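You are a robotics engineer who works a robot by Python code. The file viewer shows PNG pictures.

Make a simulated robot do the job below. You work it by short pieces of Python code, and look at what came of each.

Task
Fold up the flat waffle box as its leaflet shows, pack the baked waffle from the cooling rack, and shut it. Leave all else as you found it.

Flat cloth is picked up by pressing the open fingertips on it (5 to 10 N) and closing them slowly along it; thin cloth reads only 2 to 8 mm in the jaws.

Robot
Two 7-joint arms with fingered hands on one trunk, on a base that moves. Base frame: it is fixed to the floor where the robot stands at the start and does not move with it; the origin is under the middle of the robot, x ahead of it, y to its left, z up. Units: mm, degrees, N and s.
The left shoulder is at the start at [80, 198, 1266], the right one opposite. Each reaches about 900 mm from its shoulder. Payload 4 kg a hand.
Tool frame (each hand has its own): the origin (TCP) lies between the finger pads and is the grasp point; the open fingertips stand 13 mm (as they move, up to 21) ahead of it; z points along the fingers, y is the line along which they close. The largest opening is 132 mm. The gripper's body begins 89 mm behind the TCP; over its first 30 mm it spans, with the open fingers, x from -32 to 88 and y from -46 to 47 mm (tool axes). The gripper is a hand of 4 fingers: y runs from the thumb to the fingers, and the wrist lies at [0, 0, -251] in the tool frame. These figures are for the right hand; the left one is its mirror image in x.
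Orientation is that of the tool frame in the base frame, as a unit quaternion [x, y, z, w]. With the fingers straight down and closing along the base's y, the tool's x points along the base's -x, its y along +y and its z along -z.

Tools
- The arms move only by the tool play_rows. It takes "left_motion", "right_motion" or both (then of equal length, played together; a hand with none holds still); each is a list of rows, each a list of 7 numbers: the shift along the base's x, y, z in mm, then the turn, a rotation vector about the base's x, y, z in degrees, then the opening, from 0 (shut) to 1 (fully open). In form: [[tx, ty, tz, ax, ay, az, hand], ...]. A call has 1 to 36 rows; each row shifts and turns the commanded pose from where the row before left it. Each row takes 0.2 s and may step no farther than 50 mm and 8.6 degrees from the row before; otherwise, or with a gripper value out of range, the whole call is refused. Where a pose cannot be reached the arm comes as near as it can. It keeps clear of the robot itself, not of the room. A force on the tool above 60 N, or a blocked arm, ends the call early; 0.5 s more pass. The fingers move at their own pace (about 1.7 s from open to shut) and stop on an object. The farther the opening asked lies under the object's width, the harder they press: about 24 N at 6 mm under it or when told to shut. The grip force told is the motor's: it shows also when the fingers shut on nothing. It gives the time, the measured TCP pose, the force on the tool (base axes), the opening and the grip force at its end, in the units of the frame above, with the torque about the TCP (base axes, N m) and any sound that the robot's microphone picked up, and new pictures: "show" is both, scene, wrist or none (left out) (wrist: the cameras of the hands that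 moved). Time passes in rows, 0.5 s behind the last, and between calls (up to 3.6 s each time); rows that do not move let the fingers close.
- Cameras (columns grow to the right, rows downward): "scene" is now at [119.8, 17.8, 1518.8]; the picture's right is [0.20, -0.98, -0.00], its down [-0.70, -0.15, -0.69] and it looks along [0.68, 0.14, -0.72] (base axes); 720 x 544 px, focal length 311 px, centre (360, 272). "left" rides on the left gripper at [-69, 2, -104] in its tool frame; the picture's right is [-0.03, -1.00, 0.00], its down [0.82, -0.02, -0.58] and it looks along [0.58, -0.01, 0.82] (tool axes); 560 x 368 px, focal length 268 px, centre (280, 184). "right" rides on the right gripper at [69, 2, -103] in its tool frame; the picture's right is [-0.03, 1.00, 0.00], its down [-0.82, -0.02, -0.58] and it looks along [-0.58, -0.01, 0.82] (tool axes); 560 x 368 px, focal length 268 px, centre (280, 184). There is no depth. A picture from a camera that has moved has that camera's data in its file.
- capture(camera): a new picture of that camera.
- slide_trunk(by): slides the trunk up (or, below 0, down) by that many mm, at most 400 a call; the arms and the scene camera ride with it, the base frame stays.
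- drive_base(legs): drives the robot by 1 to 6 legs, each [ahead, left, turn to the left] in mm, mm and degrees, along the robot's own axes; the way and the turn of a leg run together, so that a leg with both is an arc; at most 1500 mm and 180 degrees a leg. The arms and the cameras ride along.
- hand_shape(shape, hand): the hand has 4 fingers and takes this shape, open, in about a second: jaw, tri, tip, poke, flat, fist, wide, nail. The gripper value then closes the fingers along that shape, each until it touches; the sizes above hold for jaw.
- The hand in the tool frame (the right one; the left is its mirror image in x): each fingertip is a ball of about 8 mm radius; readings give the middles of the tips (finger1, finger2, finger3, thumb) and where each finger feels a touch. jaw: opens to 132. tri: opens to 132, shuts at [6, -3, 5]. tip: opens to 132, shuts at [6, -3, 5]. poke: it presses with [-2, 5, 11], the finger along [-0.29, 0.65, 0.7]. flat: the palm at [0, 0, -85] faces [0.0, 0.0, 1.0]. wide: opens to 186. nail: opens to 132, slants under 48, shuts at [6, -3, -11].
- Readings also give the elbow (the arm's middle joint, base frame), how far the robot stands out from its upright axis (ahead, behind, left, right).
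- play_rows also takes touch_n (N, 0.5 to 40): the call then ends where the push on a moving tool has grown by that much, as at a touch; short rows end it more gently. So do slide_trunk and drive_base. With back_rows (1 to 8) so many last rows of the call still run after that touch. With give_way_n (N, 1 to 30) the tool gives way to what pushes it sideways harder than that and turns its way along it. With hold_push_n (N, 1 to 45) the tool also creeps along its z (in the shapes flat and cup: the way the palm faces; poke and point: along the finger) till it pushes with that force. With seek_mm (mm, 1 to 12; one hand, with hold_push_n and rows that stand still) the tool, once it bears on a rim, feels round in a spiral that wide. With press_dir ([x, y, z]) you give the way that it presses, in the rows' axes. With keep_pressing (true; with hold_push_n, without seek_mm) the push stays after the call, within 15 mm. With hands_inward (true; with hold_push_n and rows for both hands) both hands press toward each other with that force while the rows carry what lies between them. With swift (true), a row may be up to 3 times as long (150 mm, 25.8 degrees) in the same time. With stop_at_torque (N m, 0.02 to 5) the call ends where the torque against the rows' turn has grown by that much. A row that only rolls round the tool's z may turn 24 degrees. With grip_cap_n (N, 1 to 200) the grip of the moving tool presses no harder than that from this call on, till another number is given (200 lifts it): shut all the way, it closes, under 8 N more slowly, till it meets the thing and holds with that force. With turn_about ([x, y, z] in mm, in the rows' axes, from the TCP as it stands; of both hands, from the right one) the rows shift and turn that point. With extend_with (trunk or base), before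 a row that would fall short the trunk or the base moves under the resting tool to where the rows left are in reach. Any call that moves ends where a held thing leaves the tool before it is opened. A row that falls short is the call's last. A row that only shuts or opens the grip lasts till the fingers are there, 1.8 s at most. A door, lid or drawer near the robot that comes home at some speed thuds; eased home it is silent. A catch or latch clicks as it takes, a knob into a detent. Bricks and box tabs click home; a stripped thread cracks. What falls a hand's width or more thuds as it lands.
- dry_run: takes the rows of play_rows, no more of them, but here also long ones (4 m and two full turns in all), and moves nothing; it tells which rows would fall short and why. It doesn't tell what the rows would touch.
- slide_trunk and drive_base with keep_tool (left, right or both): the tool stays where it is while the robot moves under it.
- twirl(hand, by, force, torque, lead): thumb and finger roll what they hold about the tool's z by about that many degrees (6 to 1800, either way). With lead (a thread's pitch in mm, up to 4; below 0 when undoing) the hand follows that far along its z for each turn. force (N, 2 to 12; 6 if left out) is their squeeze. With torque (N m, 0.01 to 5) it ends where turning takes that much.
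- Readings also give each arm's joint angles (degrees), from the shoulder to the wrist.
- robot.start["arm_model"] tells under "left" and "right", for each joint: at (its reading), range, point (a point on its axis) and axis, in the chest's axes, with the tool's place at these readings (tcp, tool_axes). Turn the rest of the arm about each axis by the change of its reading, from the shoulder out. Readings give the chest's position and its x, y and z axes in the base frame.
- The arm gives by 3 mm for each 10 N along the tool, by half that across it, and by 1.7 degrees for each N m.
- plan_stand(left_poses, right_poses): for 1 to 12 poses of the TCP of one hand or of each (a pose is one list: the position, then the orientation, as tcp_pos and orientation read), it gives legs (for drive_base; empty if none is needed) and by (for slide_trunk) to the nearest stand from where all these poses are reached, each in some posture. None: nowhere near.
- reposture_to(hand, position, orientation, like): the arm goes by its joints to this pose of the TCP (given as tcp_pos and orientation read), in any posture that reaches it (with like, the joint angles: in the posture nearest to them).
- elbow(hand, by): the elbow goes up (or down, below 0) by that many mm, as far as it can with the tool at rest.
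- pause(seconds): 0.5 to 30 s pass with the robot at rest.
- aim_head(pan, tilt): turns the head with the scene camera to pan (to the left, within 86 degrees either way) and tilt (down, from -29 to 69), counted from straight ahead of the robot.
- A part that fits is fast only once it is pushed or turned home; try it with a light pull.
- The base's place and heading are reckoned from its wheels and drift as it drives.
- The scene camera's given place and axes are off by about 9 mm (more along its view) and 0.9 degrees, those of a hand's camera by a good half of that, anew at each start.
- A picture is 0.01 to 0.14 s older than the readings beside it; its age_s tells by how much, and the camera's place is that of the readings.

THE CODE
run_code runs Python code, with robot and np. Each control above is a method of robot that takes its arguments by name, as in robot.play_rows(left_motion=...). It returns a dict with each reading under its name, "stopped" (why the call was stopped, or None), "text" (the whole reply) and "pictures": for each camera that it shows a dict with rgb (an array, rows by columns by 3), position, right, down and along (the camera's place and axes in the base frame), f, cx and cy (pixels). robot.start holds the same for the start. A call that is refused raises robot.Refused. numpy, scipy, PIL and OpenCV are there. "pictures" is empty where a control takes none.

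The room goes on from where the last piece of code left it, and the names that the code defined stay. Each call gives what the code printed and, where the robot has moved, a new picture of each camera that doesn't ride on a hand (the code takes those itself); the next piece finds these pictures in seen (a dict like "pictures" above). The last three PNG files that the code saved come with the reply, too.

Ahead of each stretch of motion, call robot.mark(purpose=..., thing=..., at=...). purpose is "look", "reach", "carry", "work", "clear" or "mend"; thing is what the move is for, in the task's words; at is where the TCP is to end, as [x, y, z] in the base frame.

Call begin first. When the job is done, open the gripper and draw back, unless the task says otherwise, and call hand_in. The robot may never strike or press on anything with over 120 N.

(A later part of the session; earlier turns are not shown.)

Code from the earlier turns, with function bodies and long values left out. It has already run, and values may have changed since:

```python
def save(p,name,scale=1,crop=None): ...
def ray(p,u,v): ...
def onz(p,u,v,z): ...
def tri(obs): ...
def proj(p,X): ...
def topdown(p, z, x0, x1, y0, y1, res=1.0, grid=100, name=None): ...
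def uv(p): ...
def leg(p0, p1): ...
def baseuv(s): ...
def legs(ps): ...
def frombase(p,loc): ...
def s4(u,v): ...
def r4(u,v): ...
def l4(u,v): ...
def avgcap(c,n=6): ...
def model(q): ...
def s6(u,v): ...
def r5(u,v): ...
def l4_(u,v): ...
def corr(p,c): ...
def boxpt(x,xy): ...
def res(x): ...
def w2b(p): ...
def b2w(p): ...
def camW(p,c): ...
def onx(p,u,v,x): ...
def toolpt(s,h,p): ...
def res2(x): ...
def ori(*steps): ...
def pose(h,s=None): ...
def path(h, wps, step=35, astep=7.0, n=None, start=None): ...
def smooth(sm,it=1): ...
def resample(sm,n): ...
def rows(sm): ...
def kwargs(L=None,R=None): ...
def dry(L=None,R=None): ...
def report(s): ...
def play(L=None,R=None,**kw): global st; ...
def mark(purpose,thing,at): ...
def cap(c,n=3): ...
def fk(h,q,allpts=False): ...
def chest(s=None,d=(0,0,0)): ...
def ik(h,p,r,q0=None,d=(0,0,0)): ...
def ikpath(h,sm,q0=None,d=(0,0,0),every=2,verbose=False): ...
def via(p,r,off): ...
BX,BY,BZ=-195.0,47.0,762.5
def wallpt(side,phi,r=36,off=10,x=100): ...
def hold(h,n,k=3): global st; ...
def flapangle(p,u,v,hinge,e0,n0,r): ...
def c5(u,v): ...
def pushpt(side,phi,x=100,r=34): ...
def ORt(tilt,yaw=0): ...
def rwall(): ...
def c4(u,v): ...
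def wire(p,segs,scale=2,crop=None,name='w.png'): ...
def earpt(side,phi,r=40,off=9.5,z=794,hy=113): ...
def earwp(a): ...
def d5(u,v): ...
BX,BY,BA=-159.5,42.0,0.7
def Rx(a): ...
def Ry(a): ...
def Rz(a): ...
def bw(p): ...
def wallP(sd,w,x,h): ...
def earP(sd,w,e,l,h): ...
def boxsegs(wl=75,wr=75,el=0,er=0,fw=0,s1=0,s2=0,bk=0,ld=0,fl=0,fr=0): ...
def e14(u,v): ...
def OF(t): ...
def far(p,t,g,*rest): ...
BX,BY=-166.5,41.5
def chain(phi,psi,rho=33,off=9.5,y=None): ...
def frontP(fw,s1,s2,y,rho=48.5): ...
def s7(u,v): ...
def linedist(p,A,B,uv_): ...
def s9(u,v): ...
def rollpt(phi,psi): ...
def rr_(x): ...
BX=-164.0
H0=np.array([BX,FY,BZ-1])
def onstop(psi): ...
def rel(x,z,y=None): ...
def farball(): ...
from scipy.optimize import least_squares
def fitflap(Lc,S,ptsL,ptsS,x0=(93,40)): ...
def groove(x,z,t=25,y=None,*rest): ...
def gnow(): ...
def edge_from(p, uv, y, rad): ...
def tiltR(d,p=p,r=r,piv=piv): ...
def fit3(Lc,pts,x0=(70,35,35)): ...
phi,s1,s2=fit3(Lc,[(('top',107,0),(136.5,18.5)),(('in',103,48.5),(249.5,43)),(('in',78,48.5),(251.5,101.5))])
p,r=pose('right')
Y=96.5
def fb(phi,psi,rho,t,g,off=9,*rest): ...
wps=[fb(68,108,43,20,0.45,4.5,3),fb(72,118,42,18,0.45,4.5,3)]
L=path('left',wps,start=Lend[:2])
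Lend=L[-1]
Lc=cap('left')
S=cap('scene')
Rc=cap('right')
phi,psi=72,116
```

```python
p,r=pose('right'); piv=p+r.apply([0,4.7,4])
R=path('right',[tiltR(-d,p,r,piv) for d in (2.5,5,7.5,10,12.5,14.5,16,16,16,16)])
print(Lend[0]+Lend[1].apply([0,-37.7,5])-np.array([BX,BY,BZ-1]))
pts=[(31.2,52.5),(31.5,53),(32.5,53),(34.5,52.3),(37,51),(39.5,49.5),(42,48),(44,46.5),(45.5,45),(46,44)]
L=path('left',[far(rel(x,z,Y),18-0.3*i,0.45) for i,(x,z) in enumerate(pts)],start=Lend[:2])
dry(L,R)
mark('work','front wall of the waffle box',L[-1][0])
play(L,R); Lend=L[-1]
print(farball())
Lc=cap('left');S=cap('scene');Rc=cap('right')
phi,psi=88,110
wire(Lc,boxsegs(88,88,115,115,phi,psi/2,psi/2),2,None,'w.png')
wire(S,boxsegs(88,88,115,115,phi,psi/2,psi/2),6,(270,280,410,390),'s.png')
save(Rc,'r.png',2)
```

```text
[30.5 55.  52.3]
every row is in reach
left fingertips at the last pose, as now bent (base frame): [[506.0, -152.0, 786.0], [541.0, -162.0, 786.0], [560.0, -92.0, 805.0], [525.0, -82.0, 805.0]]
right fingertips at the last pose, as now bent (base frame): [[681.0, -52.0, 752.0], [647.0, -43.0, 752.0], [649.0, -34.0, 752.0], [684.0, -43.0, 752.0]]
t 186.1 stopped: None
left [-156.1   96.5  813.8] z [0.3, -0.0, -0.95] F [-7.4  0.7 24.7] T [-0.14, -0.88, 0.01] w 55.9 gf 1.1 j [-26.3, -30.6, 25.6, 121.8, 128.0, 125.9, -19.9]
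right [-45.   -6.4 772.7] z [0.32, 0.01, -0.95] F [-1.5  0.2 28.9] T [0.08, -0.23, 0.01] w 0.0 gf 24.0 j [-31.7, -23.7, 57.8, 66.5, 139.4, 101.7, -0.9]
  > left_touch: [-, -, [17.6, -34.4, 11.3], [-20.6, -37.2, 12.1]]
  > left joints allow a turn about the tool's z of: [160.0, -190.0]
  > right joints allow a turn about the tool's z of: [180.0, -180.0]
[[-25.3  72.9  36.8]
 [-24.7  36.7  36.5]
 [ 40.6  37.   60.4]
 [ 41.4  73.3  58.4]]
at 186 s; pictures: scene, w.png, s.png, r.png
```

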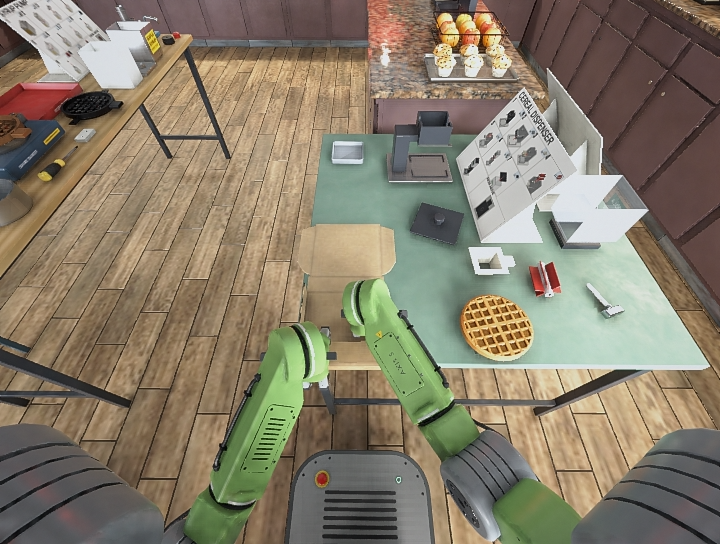

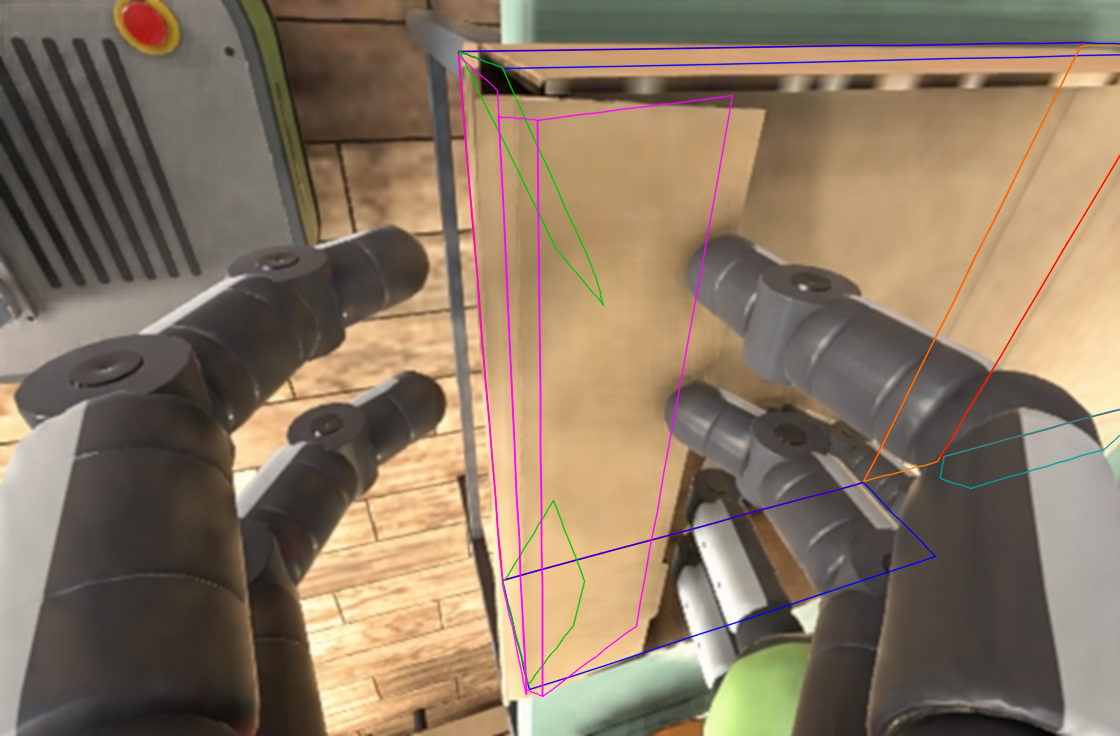

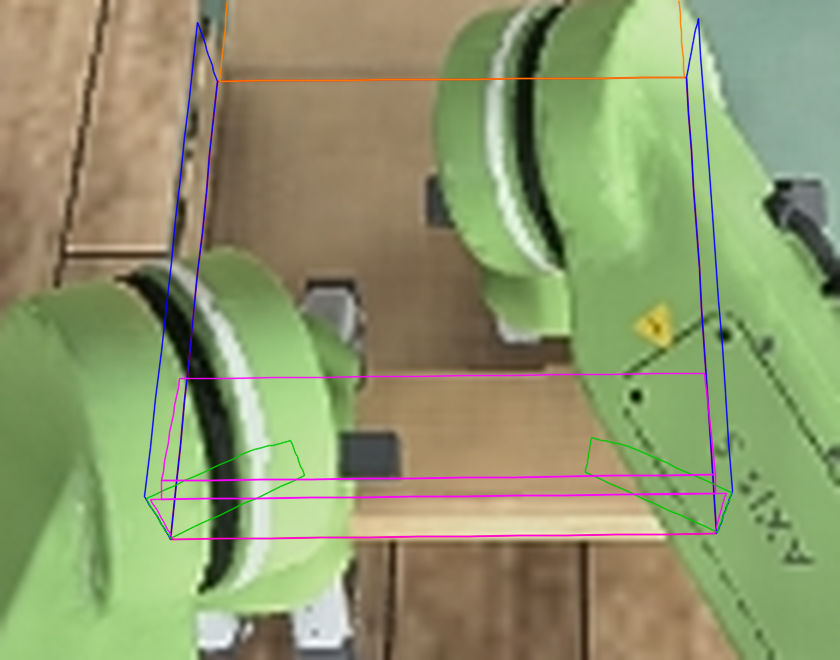

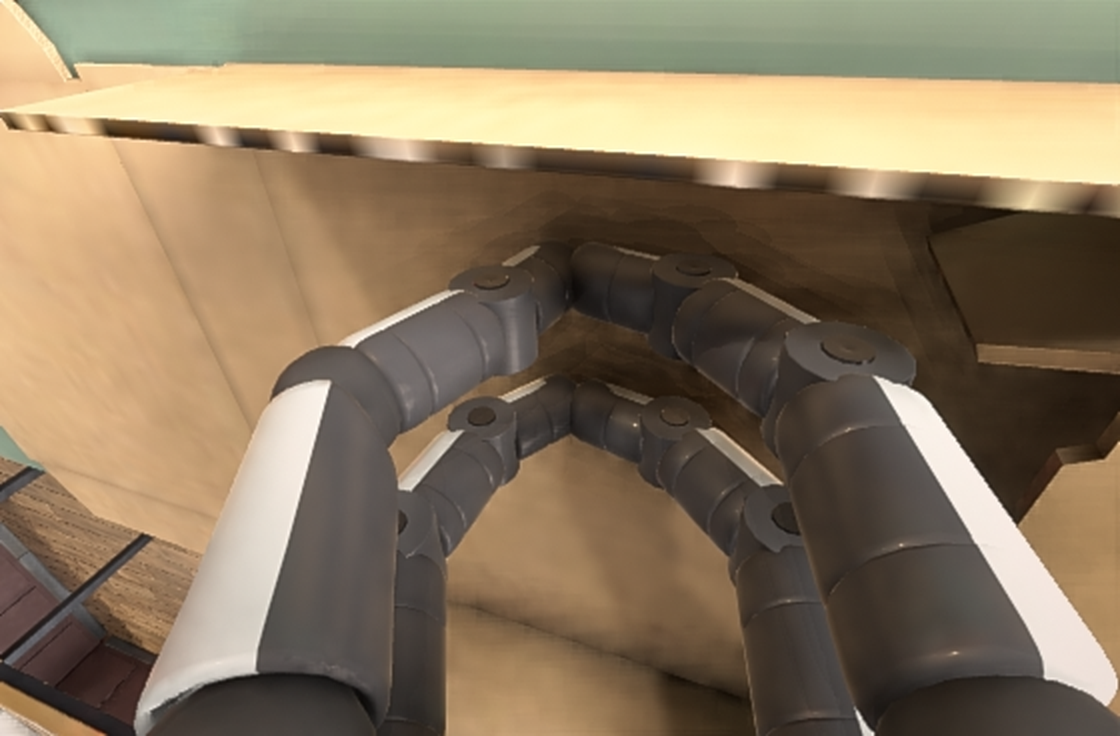

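```python
def boxc(P_): return (Rz(-BA)@(np.array(P_)-np.array([BX,BY,BZ-1]))).round(1)
print(boxc(onz(Rc,465,119,BZ+0.5)))
wire(Rc,boxsegs(92,92,125,125,83,52,52),4,(330,40,560,300),'w.png')
a=Rc['rgb'].astype(float)
save(np.clip(255*(a/255)**0.55,0,255),'r.png',4,(330,40,560,300))
a=Lc['rgb'].astype(float)
save(np.clip(255*(a/255)**0.7,0,255),'l.png',6,(215,0,400,110))
```

```text
[ 56.8 -80.4   1.5]
at 186 s; pictures: w.png, r.png, l.png
```

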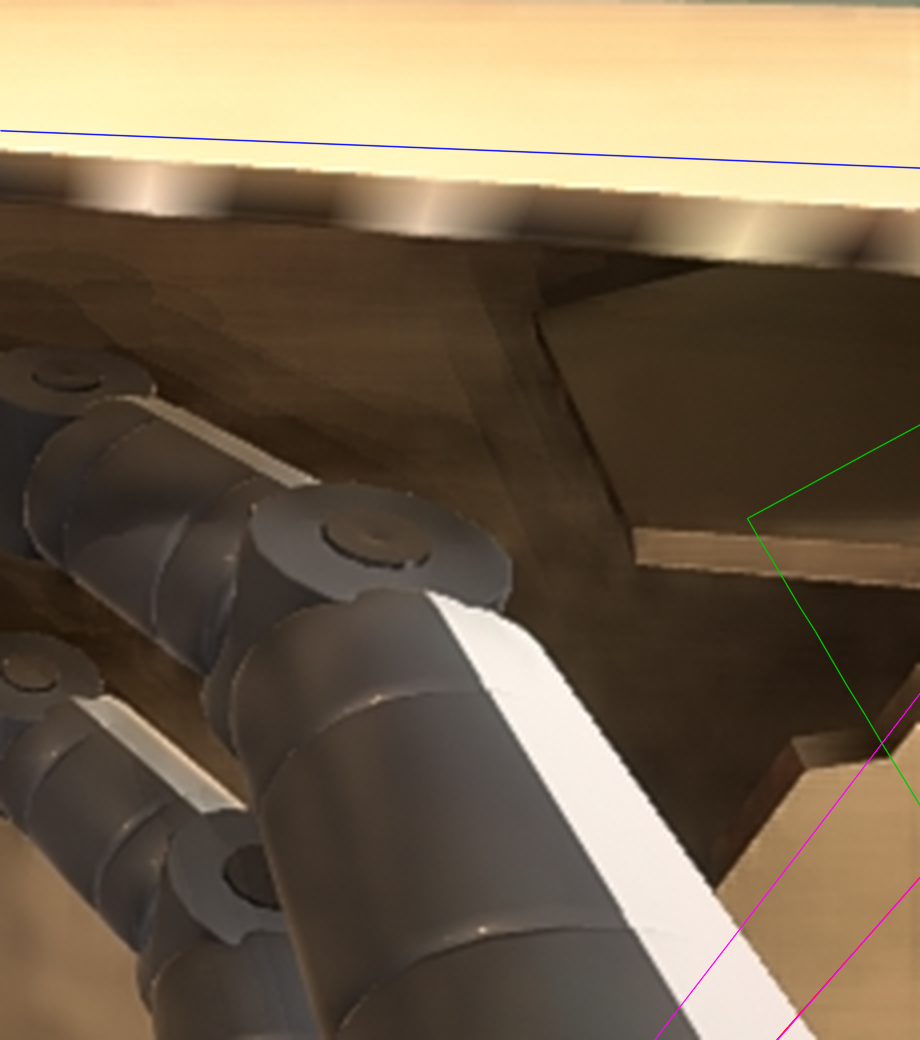

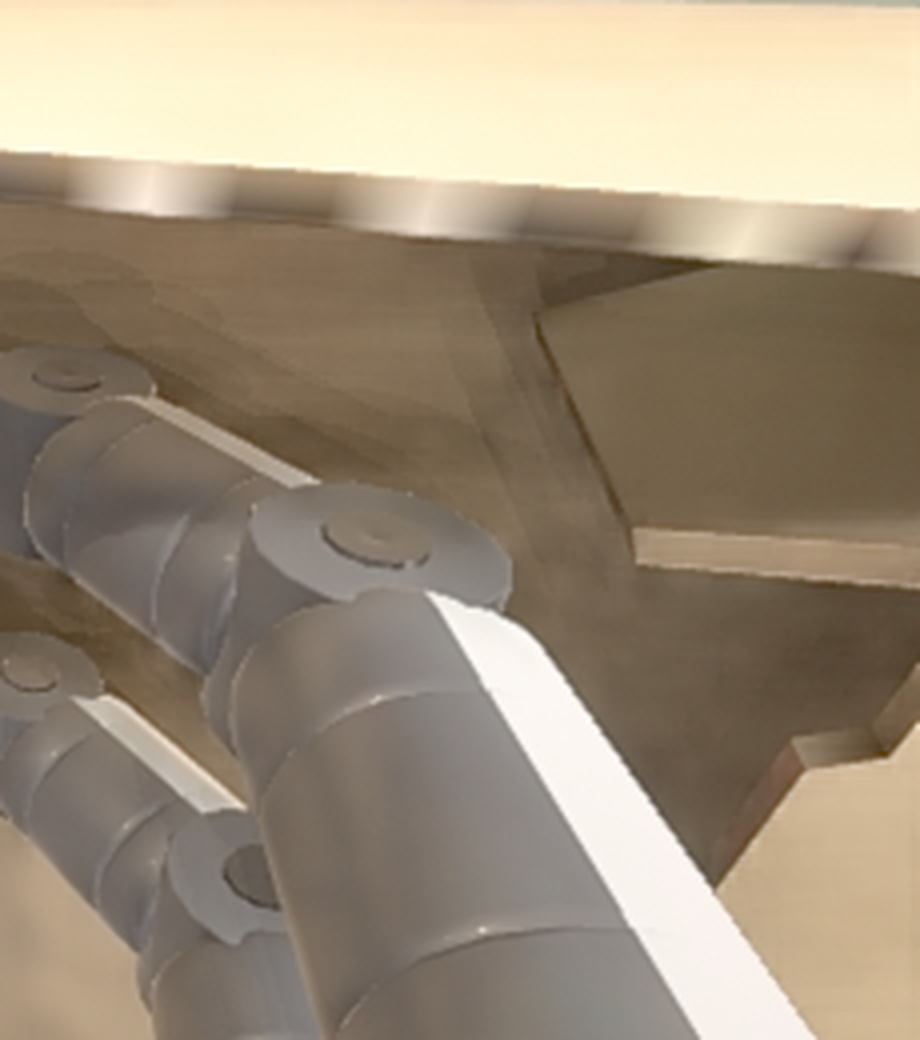

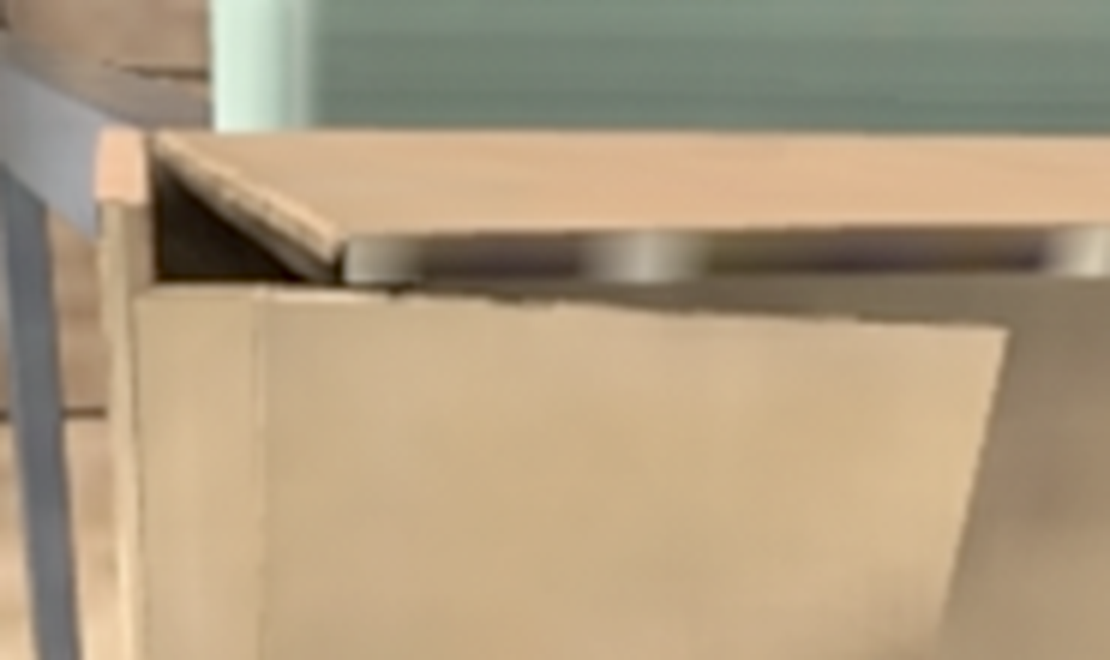

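```python
pts=[(45,49),(44,54),(43,59),(42.5,63),(42.5,67),(42.7,70.5),(43,74),(43.2,77),(43.4,80)]
L=path('left',[far(rel(x,z,Y),15.3,0.45) for i,(x,z) in enumerate(pts)],start=Lend[:2])
mark('mend','ears of the waffle box',L[-1][0])
play(L,None); Lend=L[-1]
print(farball())
Lc=cap('left');S=cap('scene');Rc=cap('right')
phi,psi=89,71
wire(Lc,boxsegs(70,70,105,105,phi,psi/2,psi/2),2,None,'w.png')
wire(S,boxsegs(70,70,105,105,phi,psi/2,psi/2),6,(270,280,410,390),'s.png')
Rg=dict(Rc); Rg['rgb']=np.clip(255*(Rc['rgb']/255.)**0.6,0,255).astype(np.uint8)
wire(Rg,boxsegs(70,70,105,105,phi,psi/2,psi/2),2,None,'r.png')
```

```text
t 188.8 stopped: None
left [-157.8   97.3  836.9] z [0.27, -0.0, -0.96] F [-1.  -0.6  2.1] T [0.0, -0.04, -0.04] w 59.1 gf 0.1 j [-25.6, -31.9, 32.5, 120.5, 121.4, 136.8, -28.2]
right [-44.8  -6.4 772.7] z [0.32, 0.01, -0.95] F [-3.1 -0.3 31.2] T [0.06, -0.22, 0.01] w 0.0 gf 23.9 j [-31.8, -24.0, 58.0, 66.8, 139.2, 102.1, -1.0]
  > left_touch: [-, -, [18.4, -38.2, 13.9], -]
  > left joints allow a turn about the tool's z of: [140.0, -190.0]
[[-28.5  73.8  60.2]
 [-28.3  37.9  60.9]
 [ 42.8  37.5  80.3]
 [ 44.9  73.5  80.4]]
at 189 s; pictures: scene, w.png, s.png, r.png
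```

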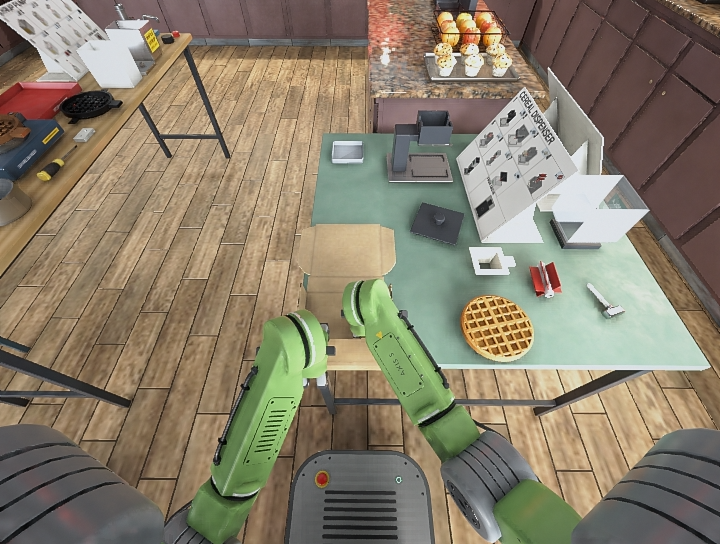

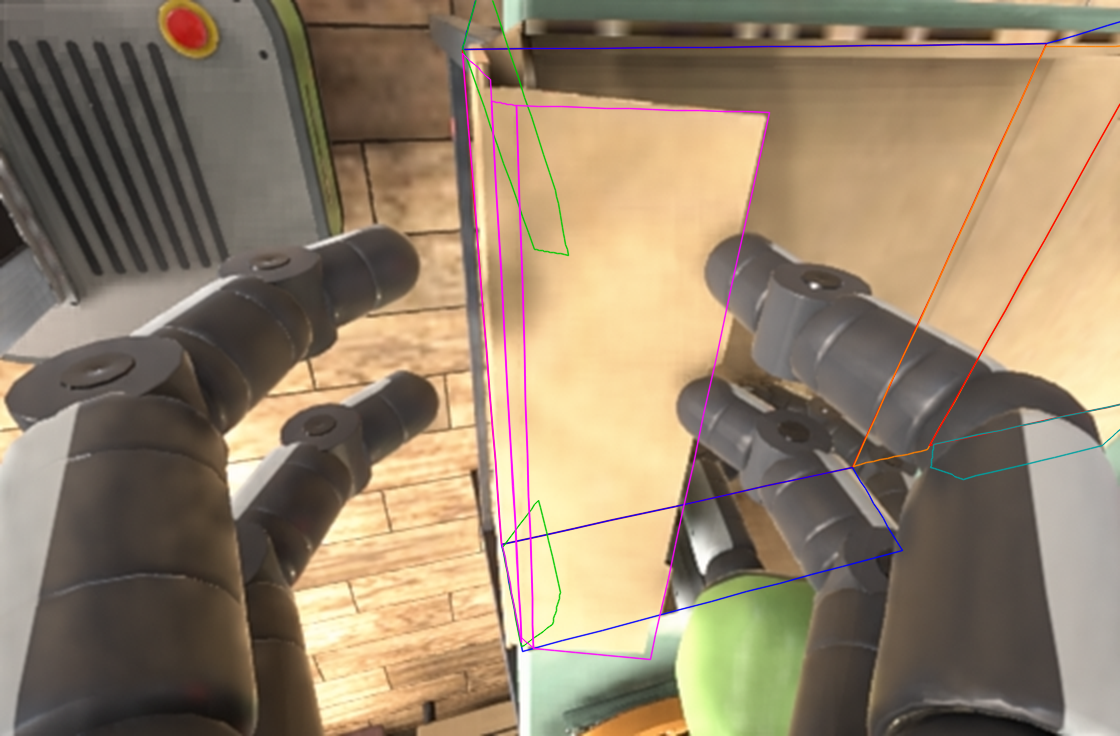

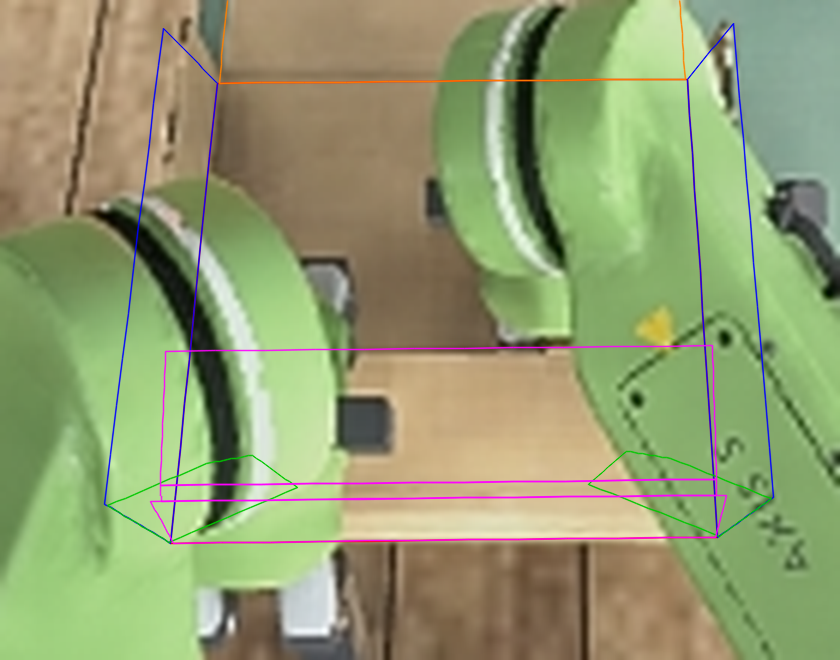

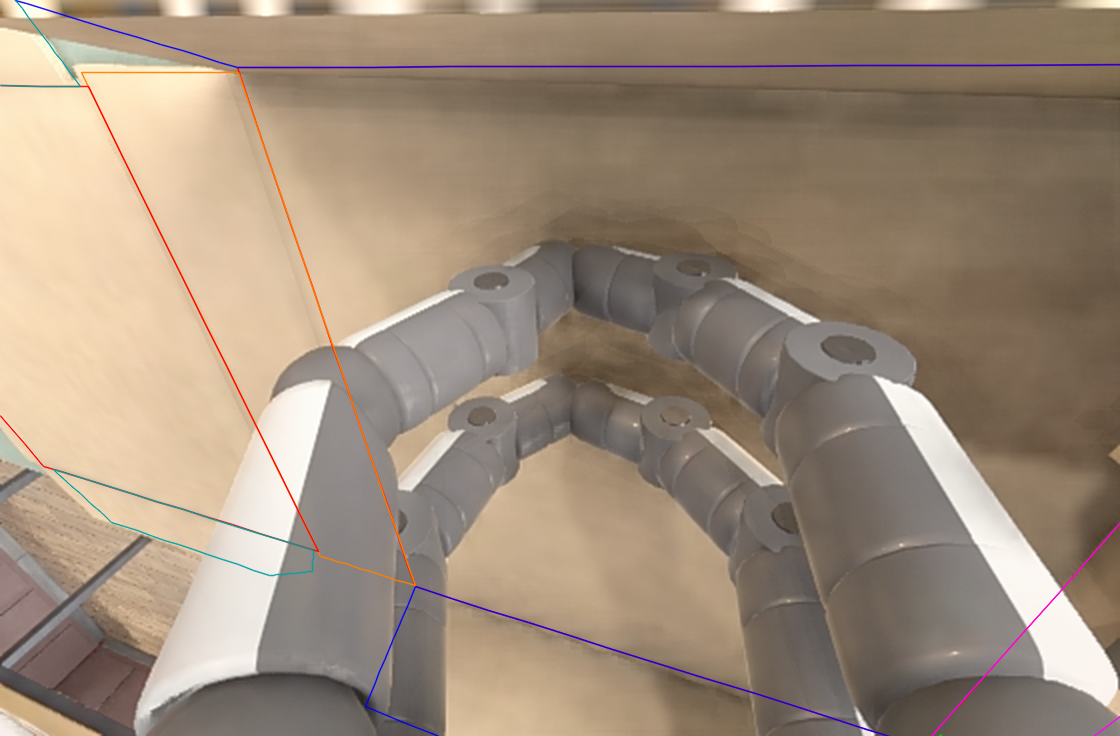

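```python
pts=[(44,76,.45),(44.5,72,.45),(44.5,67.5,.45),(44,63,.45),(43,58.5,.45),(42,54,.45),(41,50,.45),(40,46.5,.45),(39.3,43.5,.45)]
L=path('left',[far(rel(x,z,Y),15.3,g) for i,(x,z,g) in enumerate(pts)],start=Lend[:2])
mark('work','inner wall of the waffle box',L[-1][0])
play(L,None); Lend=L[-1]
print(farball())
Lc=cap('left');S=cap('scene');Rc=cap('right')
phi,psi=84,118
wire(Lc,boxsegs(90,90,95,95,phi,psi/2,psi/2),2,None,'w.png')
wire(S,boxsegs(90,90,95,95,phi,psi/2,psi/2),6,(270,280,410,390),'s.png')
Rg=dict(Rc); Rg['rgb']=np.clip(255*(Rc['rgb']/255.)**0.6,0,255).astype(np.uint8)
wire(Rg,boxsegs(90,90,95,95,phi,psi/2,psi/2),2,None,'r.png')
```

```text
t 191.1 stopped: None
left [-158.7   96.   809.1] z [0.31, -0.0, -0.95] F [ 1.6  0.9 22.1] T [-0.09, -0.98, 0.1] w 62.3 gf 0.1 j [-26.7, -31.3, 24.8, 122.5, 128.5, 124.5, -18.4]
right [-44.9  -6.4 772.7] z [0.32, 0.01, -0.95] F [-1.  -1.3 30.3] T [0.1, -0.21, 0.0] w 0.0 gf 24.3 j [-31.7, -23.9, 57.9, 66.7, 139.3, 101.9, -0.9]
  > left_touch: [-, -, [16.4, -44.3, 13.4], [-18.5, -38.7, 11.7]]
  > left joints allow a turn about the tool's z of: [160.0, -190.0]
[[-28.8  72.3  30.9]
 [-28.4  36.4  31.8]
 [ 47.5  37.1  56.1]
 [ 43.5  73.3  54.6]]
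at 191 s; pictures: scene, w.png, s.png, r.png
```

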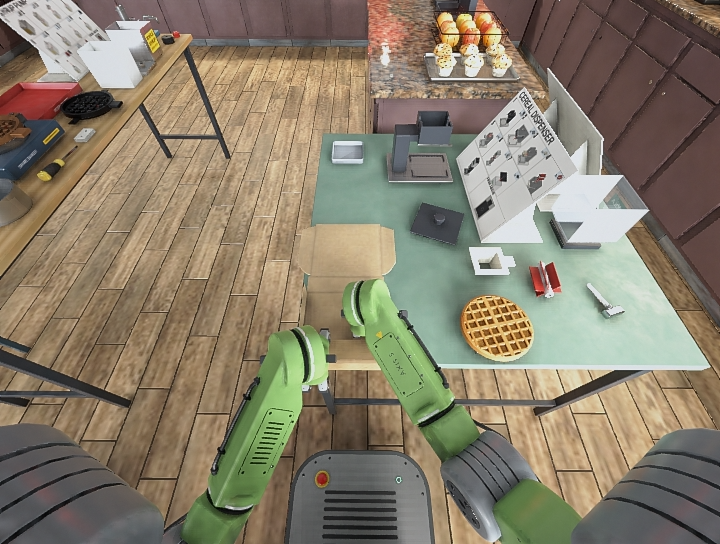

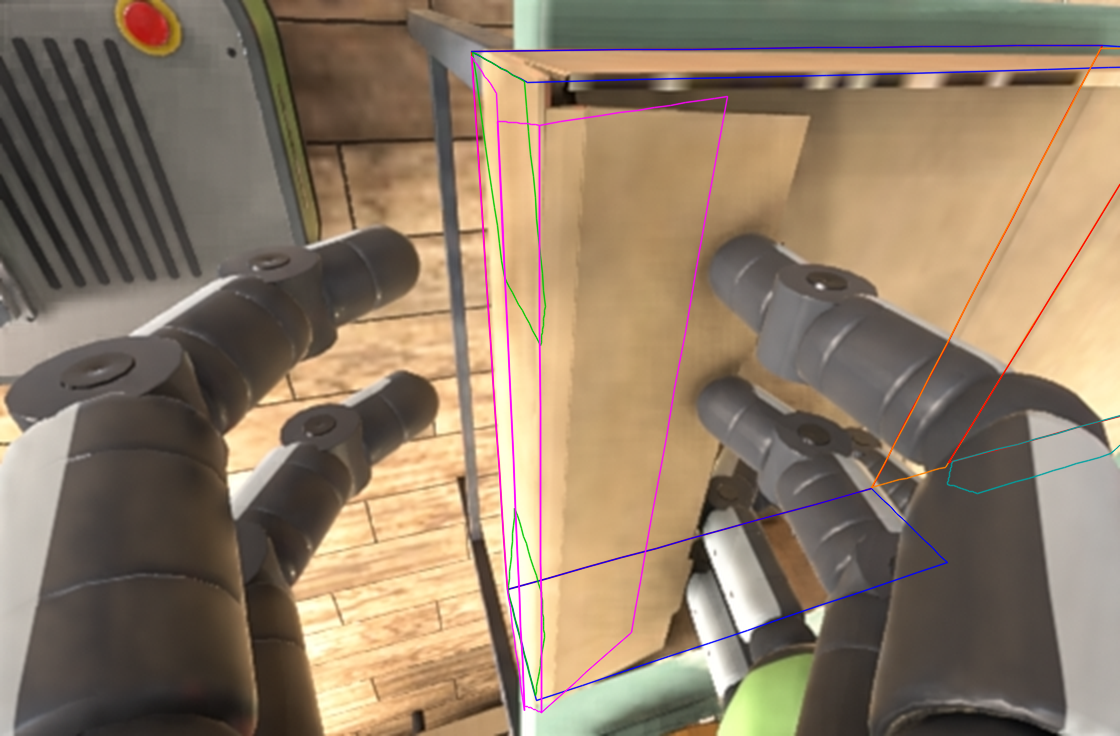

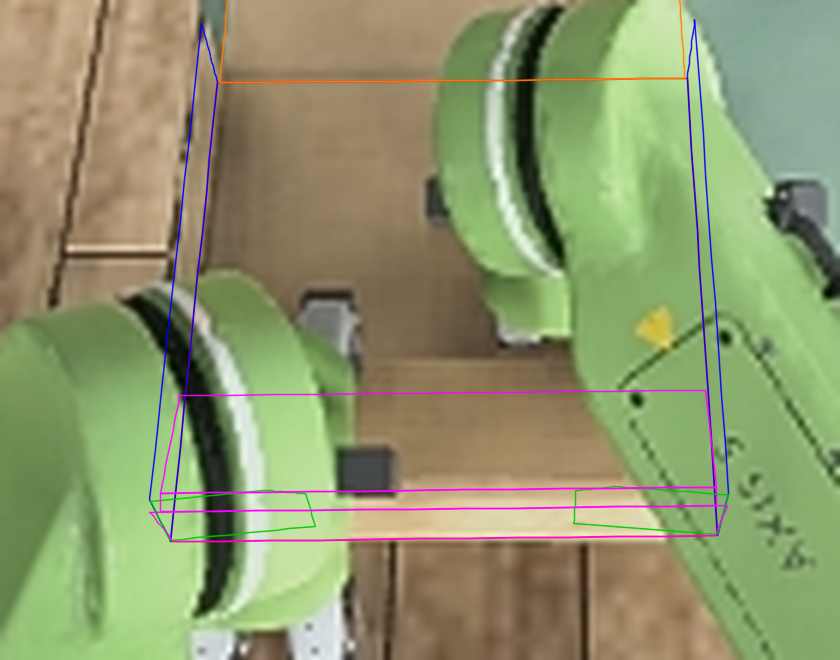

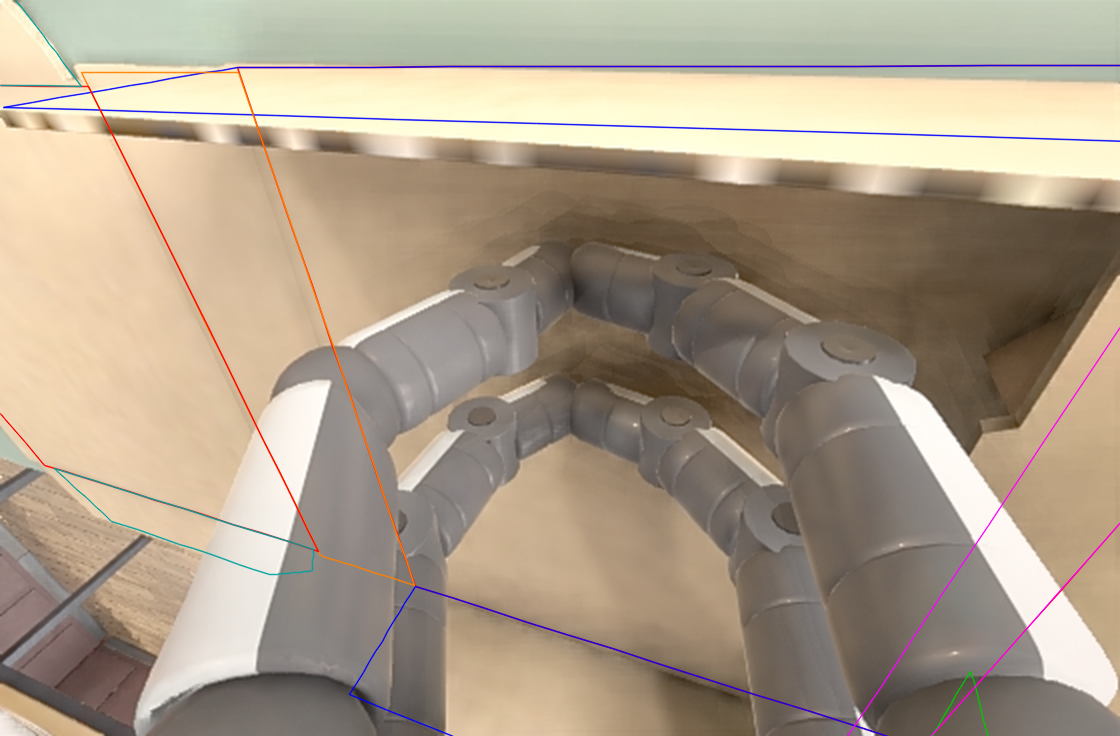

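```python
c=boxc(onz(Rc,491.5,177.5,BZ+0.5)); print(c, 90+np.degrees(np.arctan2(c[0]-4,c[1]+107)))
for uv in [(509,214),(491,216),(558,131)]:
    print([boxc(onz(Rc,*uv,BZ-1+z)) for z in (42,45,48)])
a=Rc['rgb'].astype(float)
save(np.clip(255*(a/255)**0.55,0,255),'r.png',5,(400,80,560,280))
a=Lc['rgb'].astype(float)
save(np.clip(255*(a/255)**0.7,0,255),'l.png',6,(225,0,410,110))
```

```text
[ 40.8 -57.    1.5] 126.35306829204694
[array([ 51. , -69.8,  42. ]), array([ 52.6, -72. ,  45. ]), array([ 54.3, -74.2,  48. ])]
[array([ 54.5, -68.2,  42. ]), array([ 56.1, -70.4,  45. ]), array([ 57.6, -72.7,  48. ])]
[array([ 51.3, -94. ,  42. ]), array([ 53. , -95.2,  45. ]), array([ 54.6, -96.3,  48. ])]
at 191 s; pictures: r.png, l.png
```

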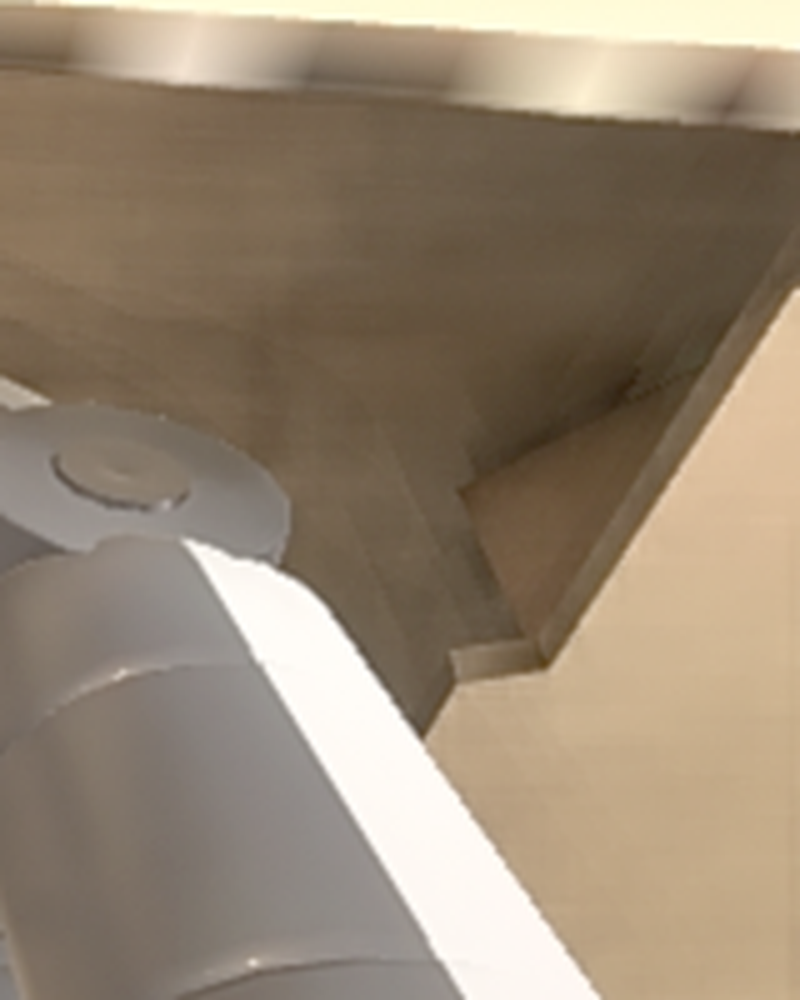

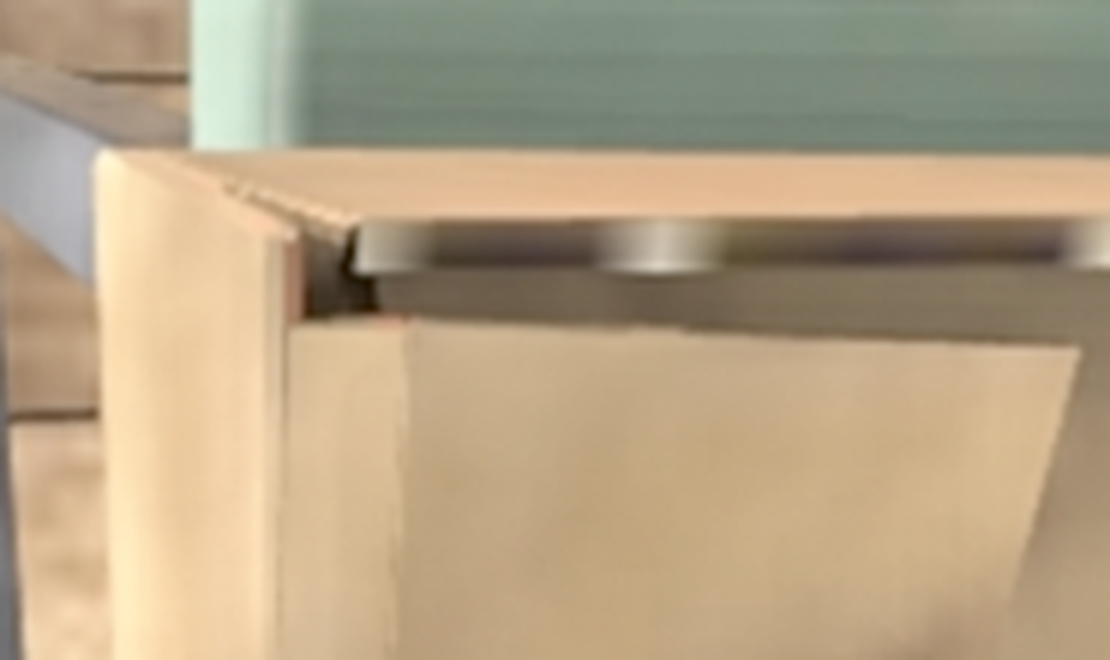

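```python
pts=[(36,45,14),(32,45.5,12.5),(28,45.5,11),(24.5,45.5,9.5),(21.5,45,8),(19,44.5,7)]
L=path('left',[far(rel(x,z,Y),t,0.45) for i,(x,z,t) in enumerate(pts)],start=Lend[:2])
mark('mend','right ear of the waffle box',L[-1][0])
play(L,None); Lend=L[-1]
print(farball())
Lc=cap('left');S=cap('scene');Rc=cap('right')
phi,psi=78,118
wire(Lc,boxsegs(90,90,95,95,phi,psi/2,psi/2),2,None,'w.png')
wire(S,boxsegs(90,90,95,95,phi,psi/2,psi/2),6,(270,280,410,390),'s.png')
Rg=dict(Rc); Rg['rgb']=np.clip(255*(Rc['rgb']/255.)**0.6,0,255).astype(np.uint8)
wire(Rg,boxsegs(90,90,95,95,phi,psi/2,psi/2),2,None,'r.png')
```

```text
t 192.7 stopped: None
left [-175.6   95.9  817.7] z [0.17, -0.01, -0.99] F [12.6  0.9 22.6] T [-0.17, -0.98, 0.14] w 58.6 gf 0.1 j [-24.8, -32.2, 33.0, 117.5, 121.3, 141.1, -30.5]
right [-44.9  -6.4 772.7] z [0.32, 0.01, -0.95] F [-4.  -0.6 32.1] T [0.05, -0.22, -0.04] w 0.0 gf 24.1 j [-31.8, -24.0, 58.0, 66.8, 139.2, 102.1, -0.9]
  > left_touch: [-, -, [16.1, -38.7, 14.5], [-22.5, -40.5, 13.1]]
  > left joints allow a turn about the tool's z of: [150.0, -210.0]
[[-47.8  72.2  44.5]
 [-47.4  36.3  45.5]
 [ 26.5  36.3  58.5]
 [ 24.7  72.8  57. ]]
at 193 s; pictures: scene, w.png, s.png, r.png
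```

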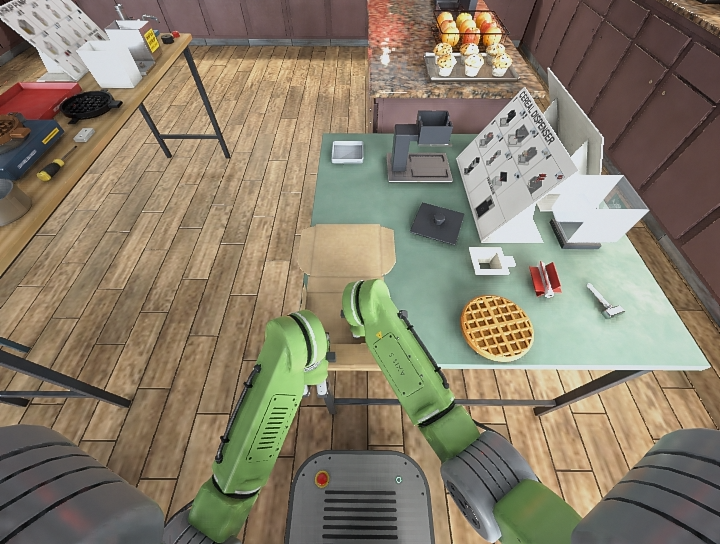

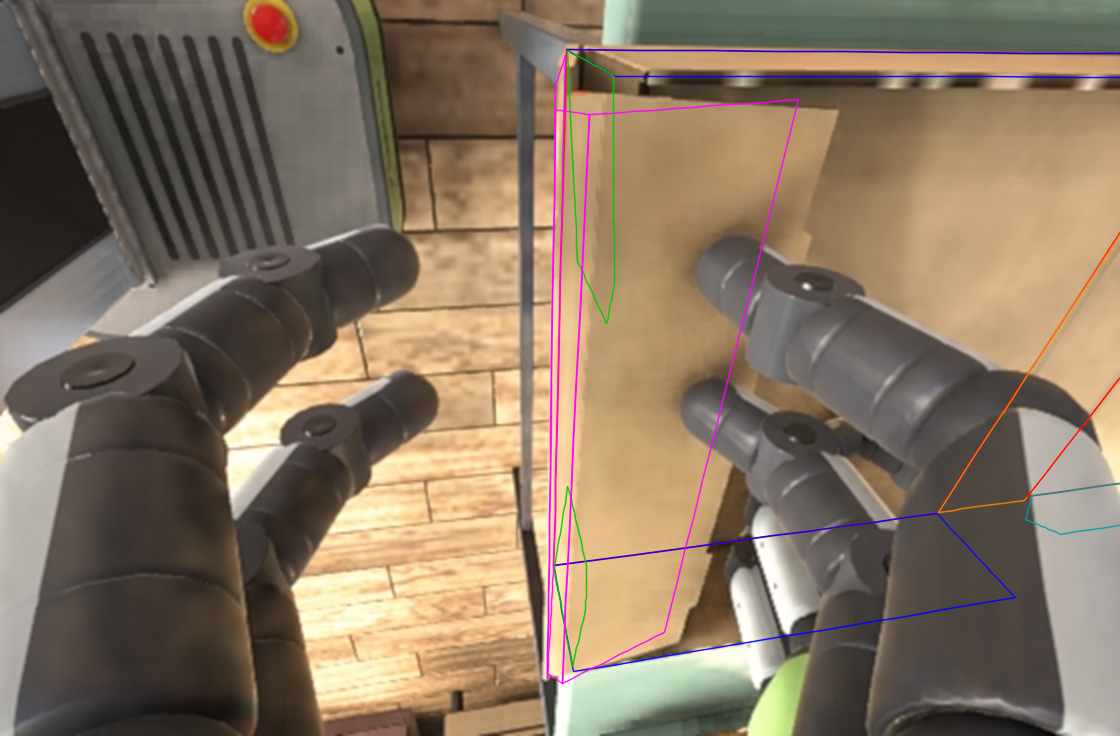

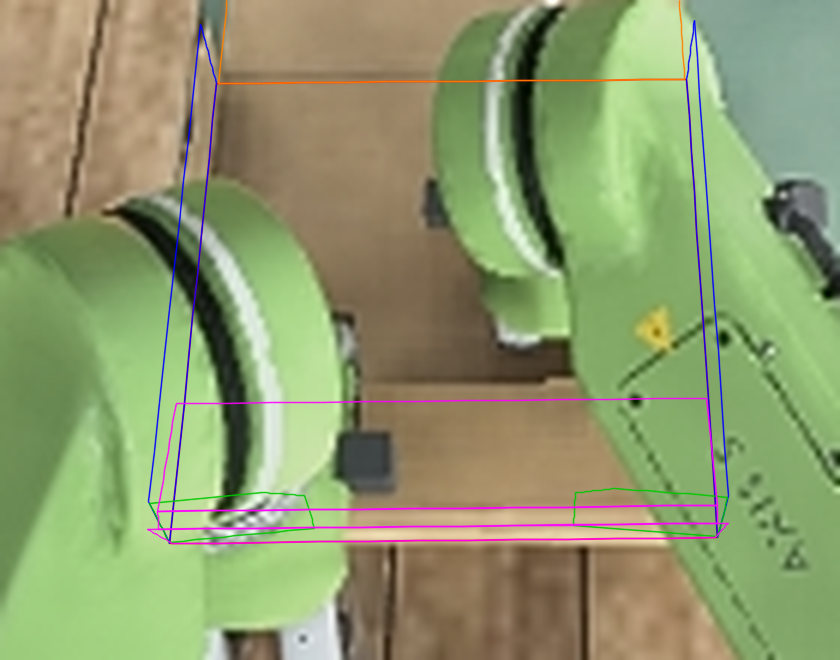

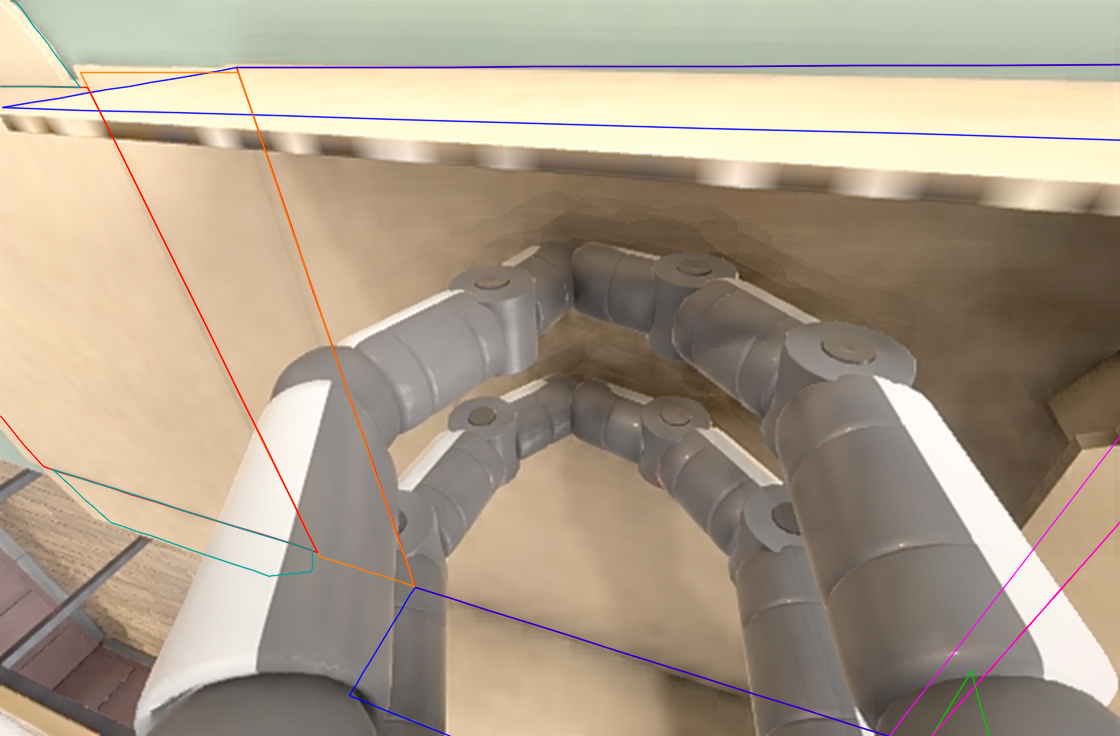

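```python
c=boxc(onz(Rc,523.5,201,BZ+0.5)); print(c, 90+np.degrees(np.arctan2(c[0]-4,c[1]+107)))
pts=[(24,44.5,7),(29,44.5,7),(33.5,44.3,7),(37.5,44,7),(41,43.5,7),(44,42.5,7),(45,41,7)]
L=path('left',[far(rel(x,z,Y),t,0.45) for i,(x,z,t) in enumerate(pts)],start=Lend[:2])
mark('mend','right ear of the waffle box',L[-1][0])
play(L,None); Lend=L[-1]
print(farball())
def look3(phi,psi,e=95):
    global Lc,S,Rc
    Lc=cap('left');S=cap('scene');Rc=cap('right')
    wire(Lc,boxsegs(90,90,e,e,phi,psi/2,psi/2),2,None,'w.png')
    wire(S,boxsegs(90,90,e,e,phi,psi/2,psi/2),6,(270,280,410,390),'s.png')
    Rg=dict(Rc); Rg['rgb']=np.clip(255*(Rc['rgb']/255.)**0.6,0,255).astype(np.uint8)
    wire(Rg,boxsegs(90,90,e,e,phi,psi/2,psi/2),2,None,'r.png')
look3(92,112)
```

```text
[ 26.4 -47.9   1.5] 110.75764064892064
t 194.5 stopped: None
left [-154.1   94.9  818.1] z [0.15, -0.02, -0.99] F [-5.3  2.5 33.1] T [-0.48, -0.59, -0.01] w 56.5 gf 0.1 j [-21.6, -28.5, 34.2, 112.8, 121.9, 142.3, -34.1]
right [-45.1  -6.4 772.7] z [0.32, 0.01, -0.95] F [ 0.4  0.3 29.8] T [0.09, -0.23, 0.06] w 0.0 gf 23.8 j [-31.7, -23.7, 57.8, 66.6, 139.4, 101.8, -0.9]
  > left_touch: [-, -, [14.0, -19.1, 9.8], -]
  > left joints allow a turn about the tool's z of: [150.0, -210.0]
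[[-26.4  71.   45.1]
 [-26.   35.1  46.5]
 [ 30.8  35.9  58.8]
 [ 48.1  73.2  57.1]]
at 194 s; pictures: scene, w.png, s.png, r.png
```

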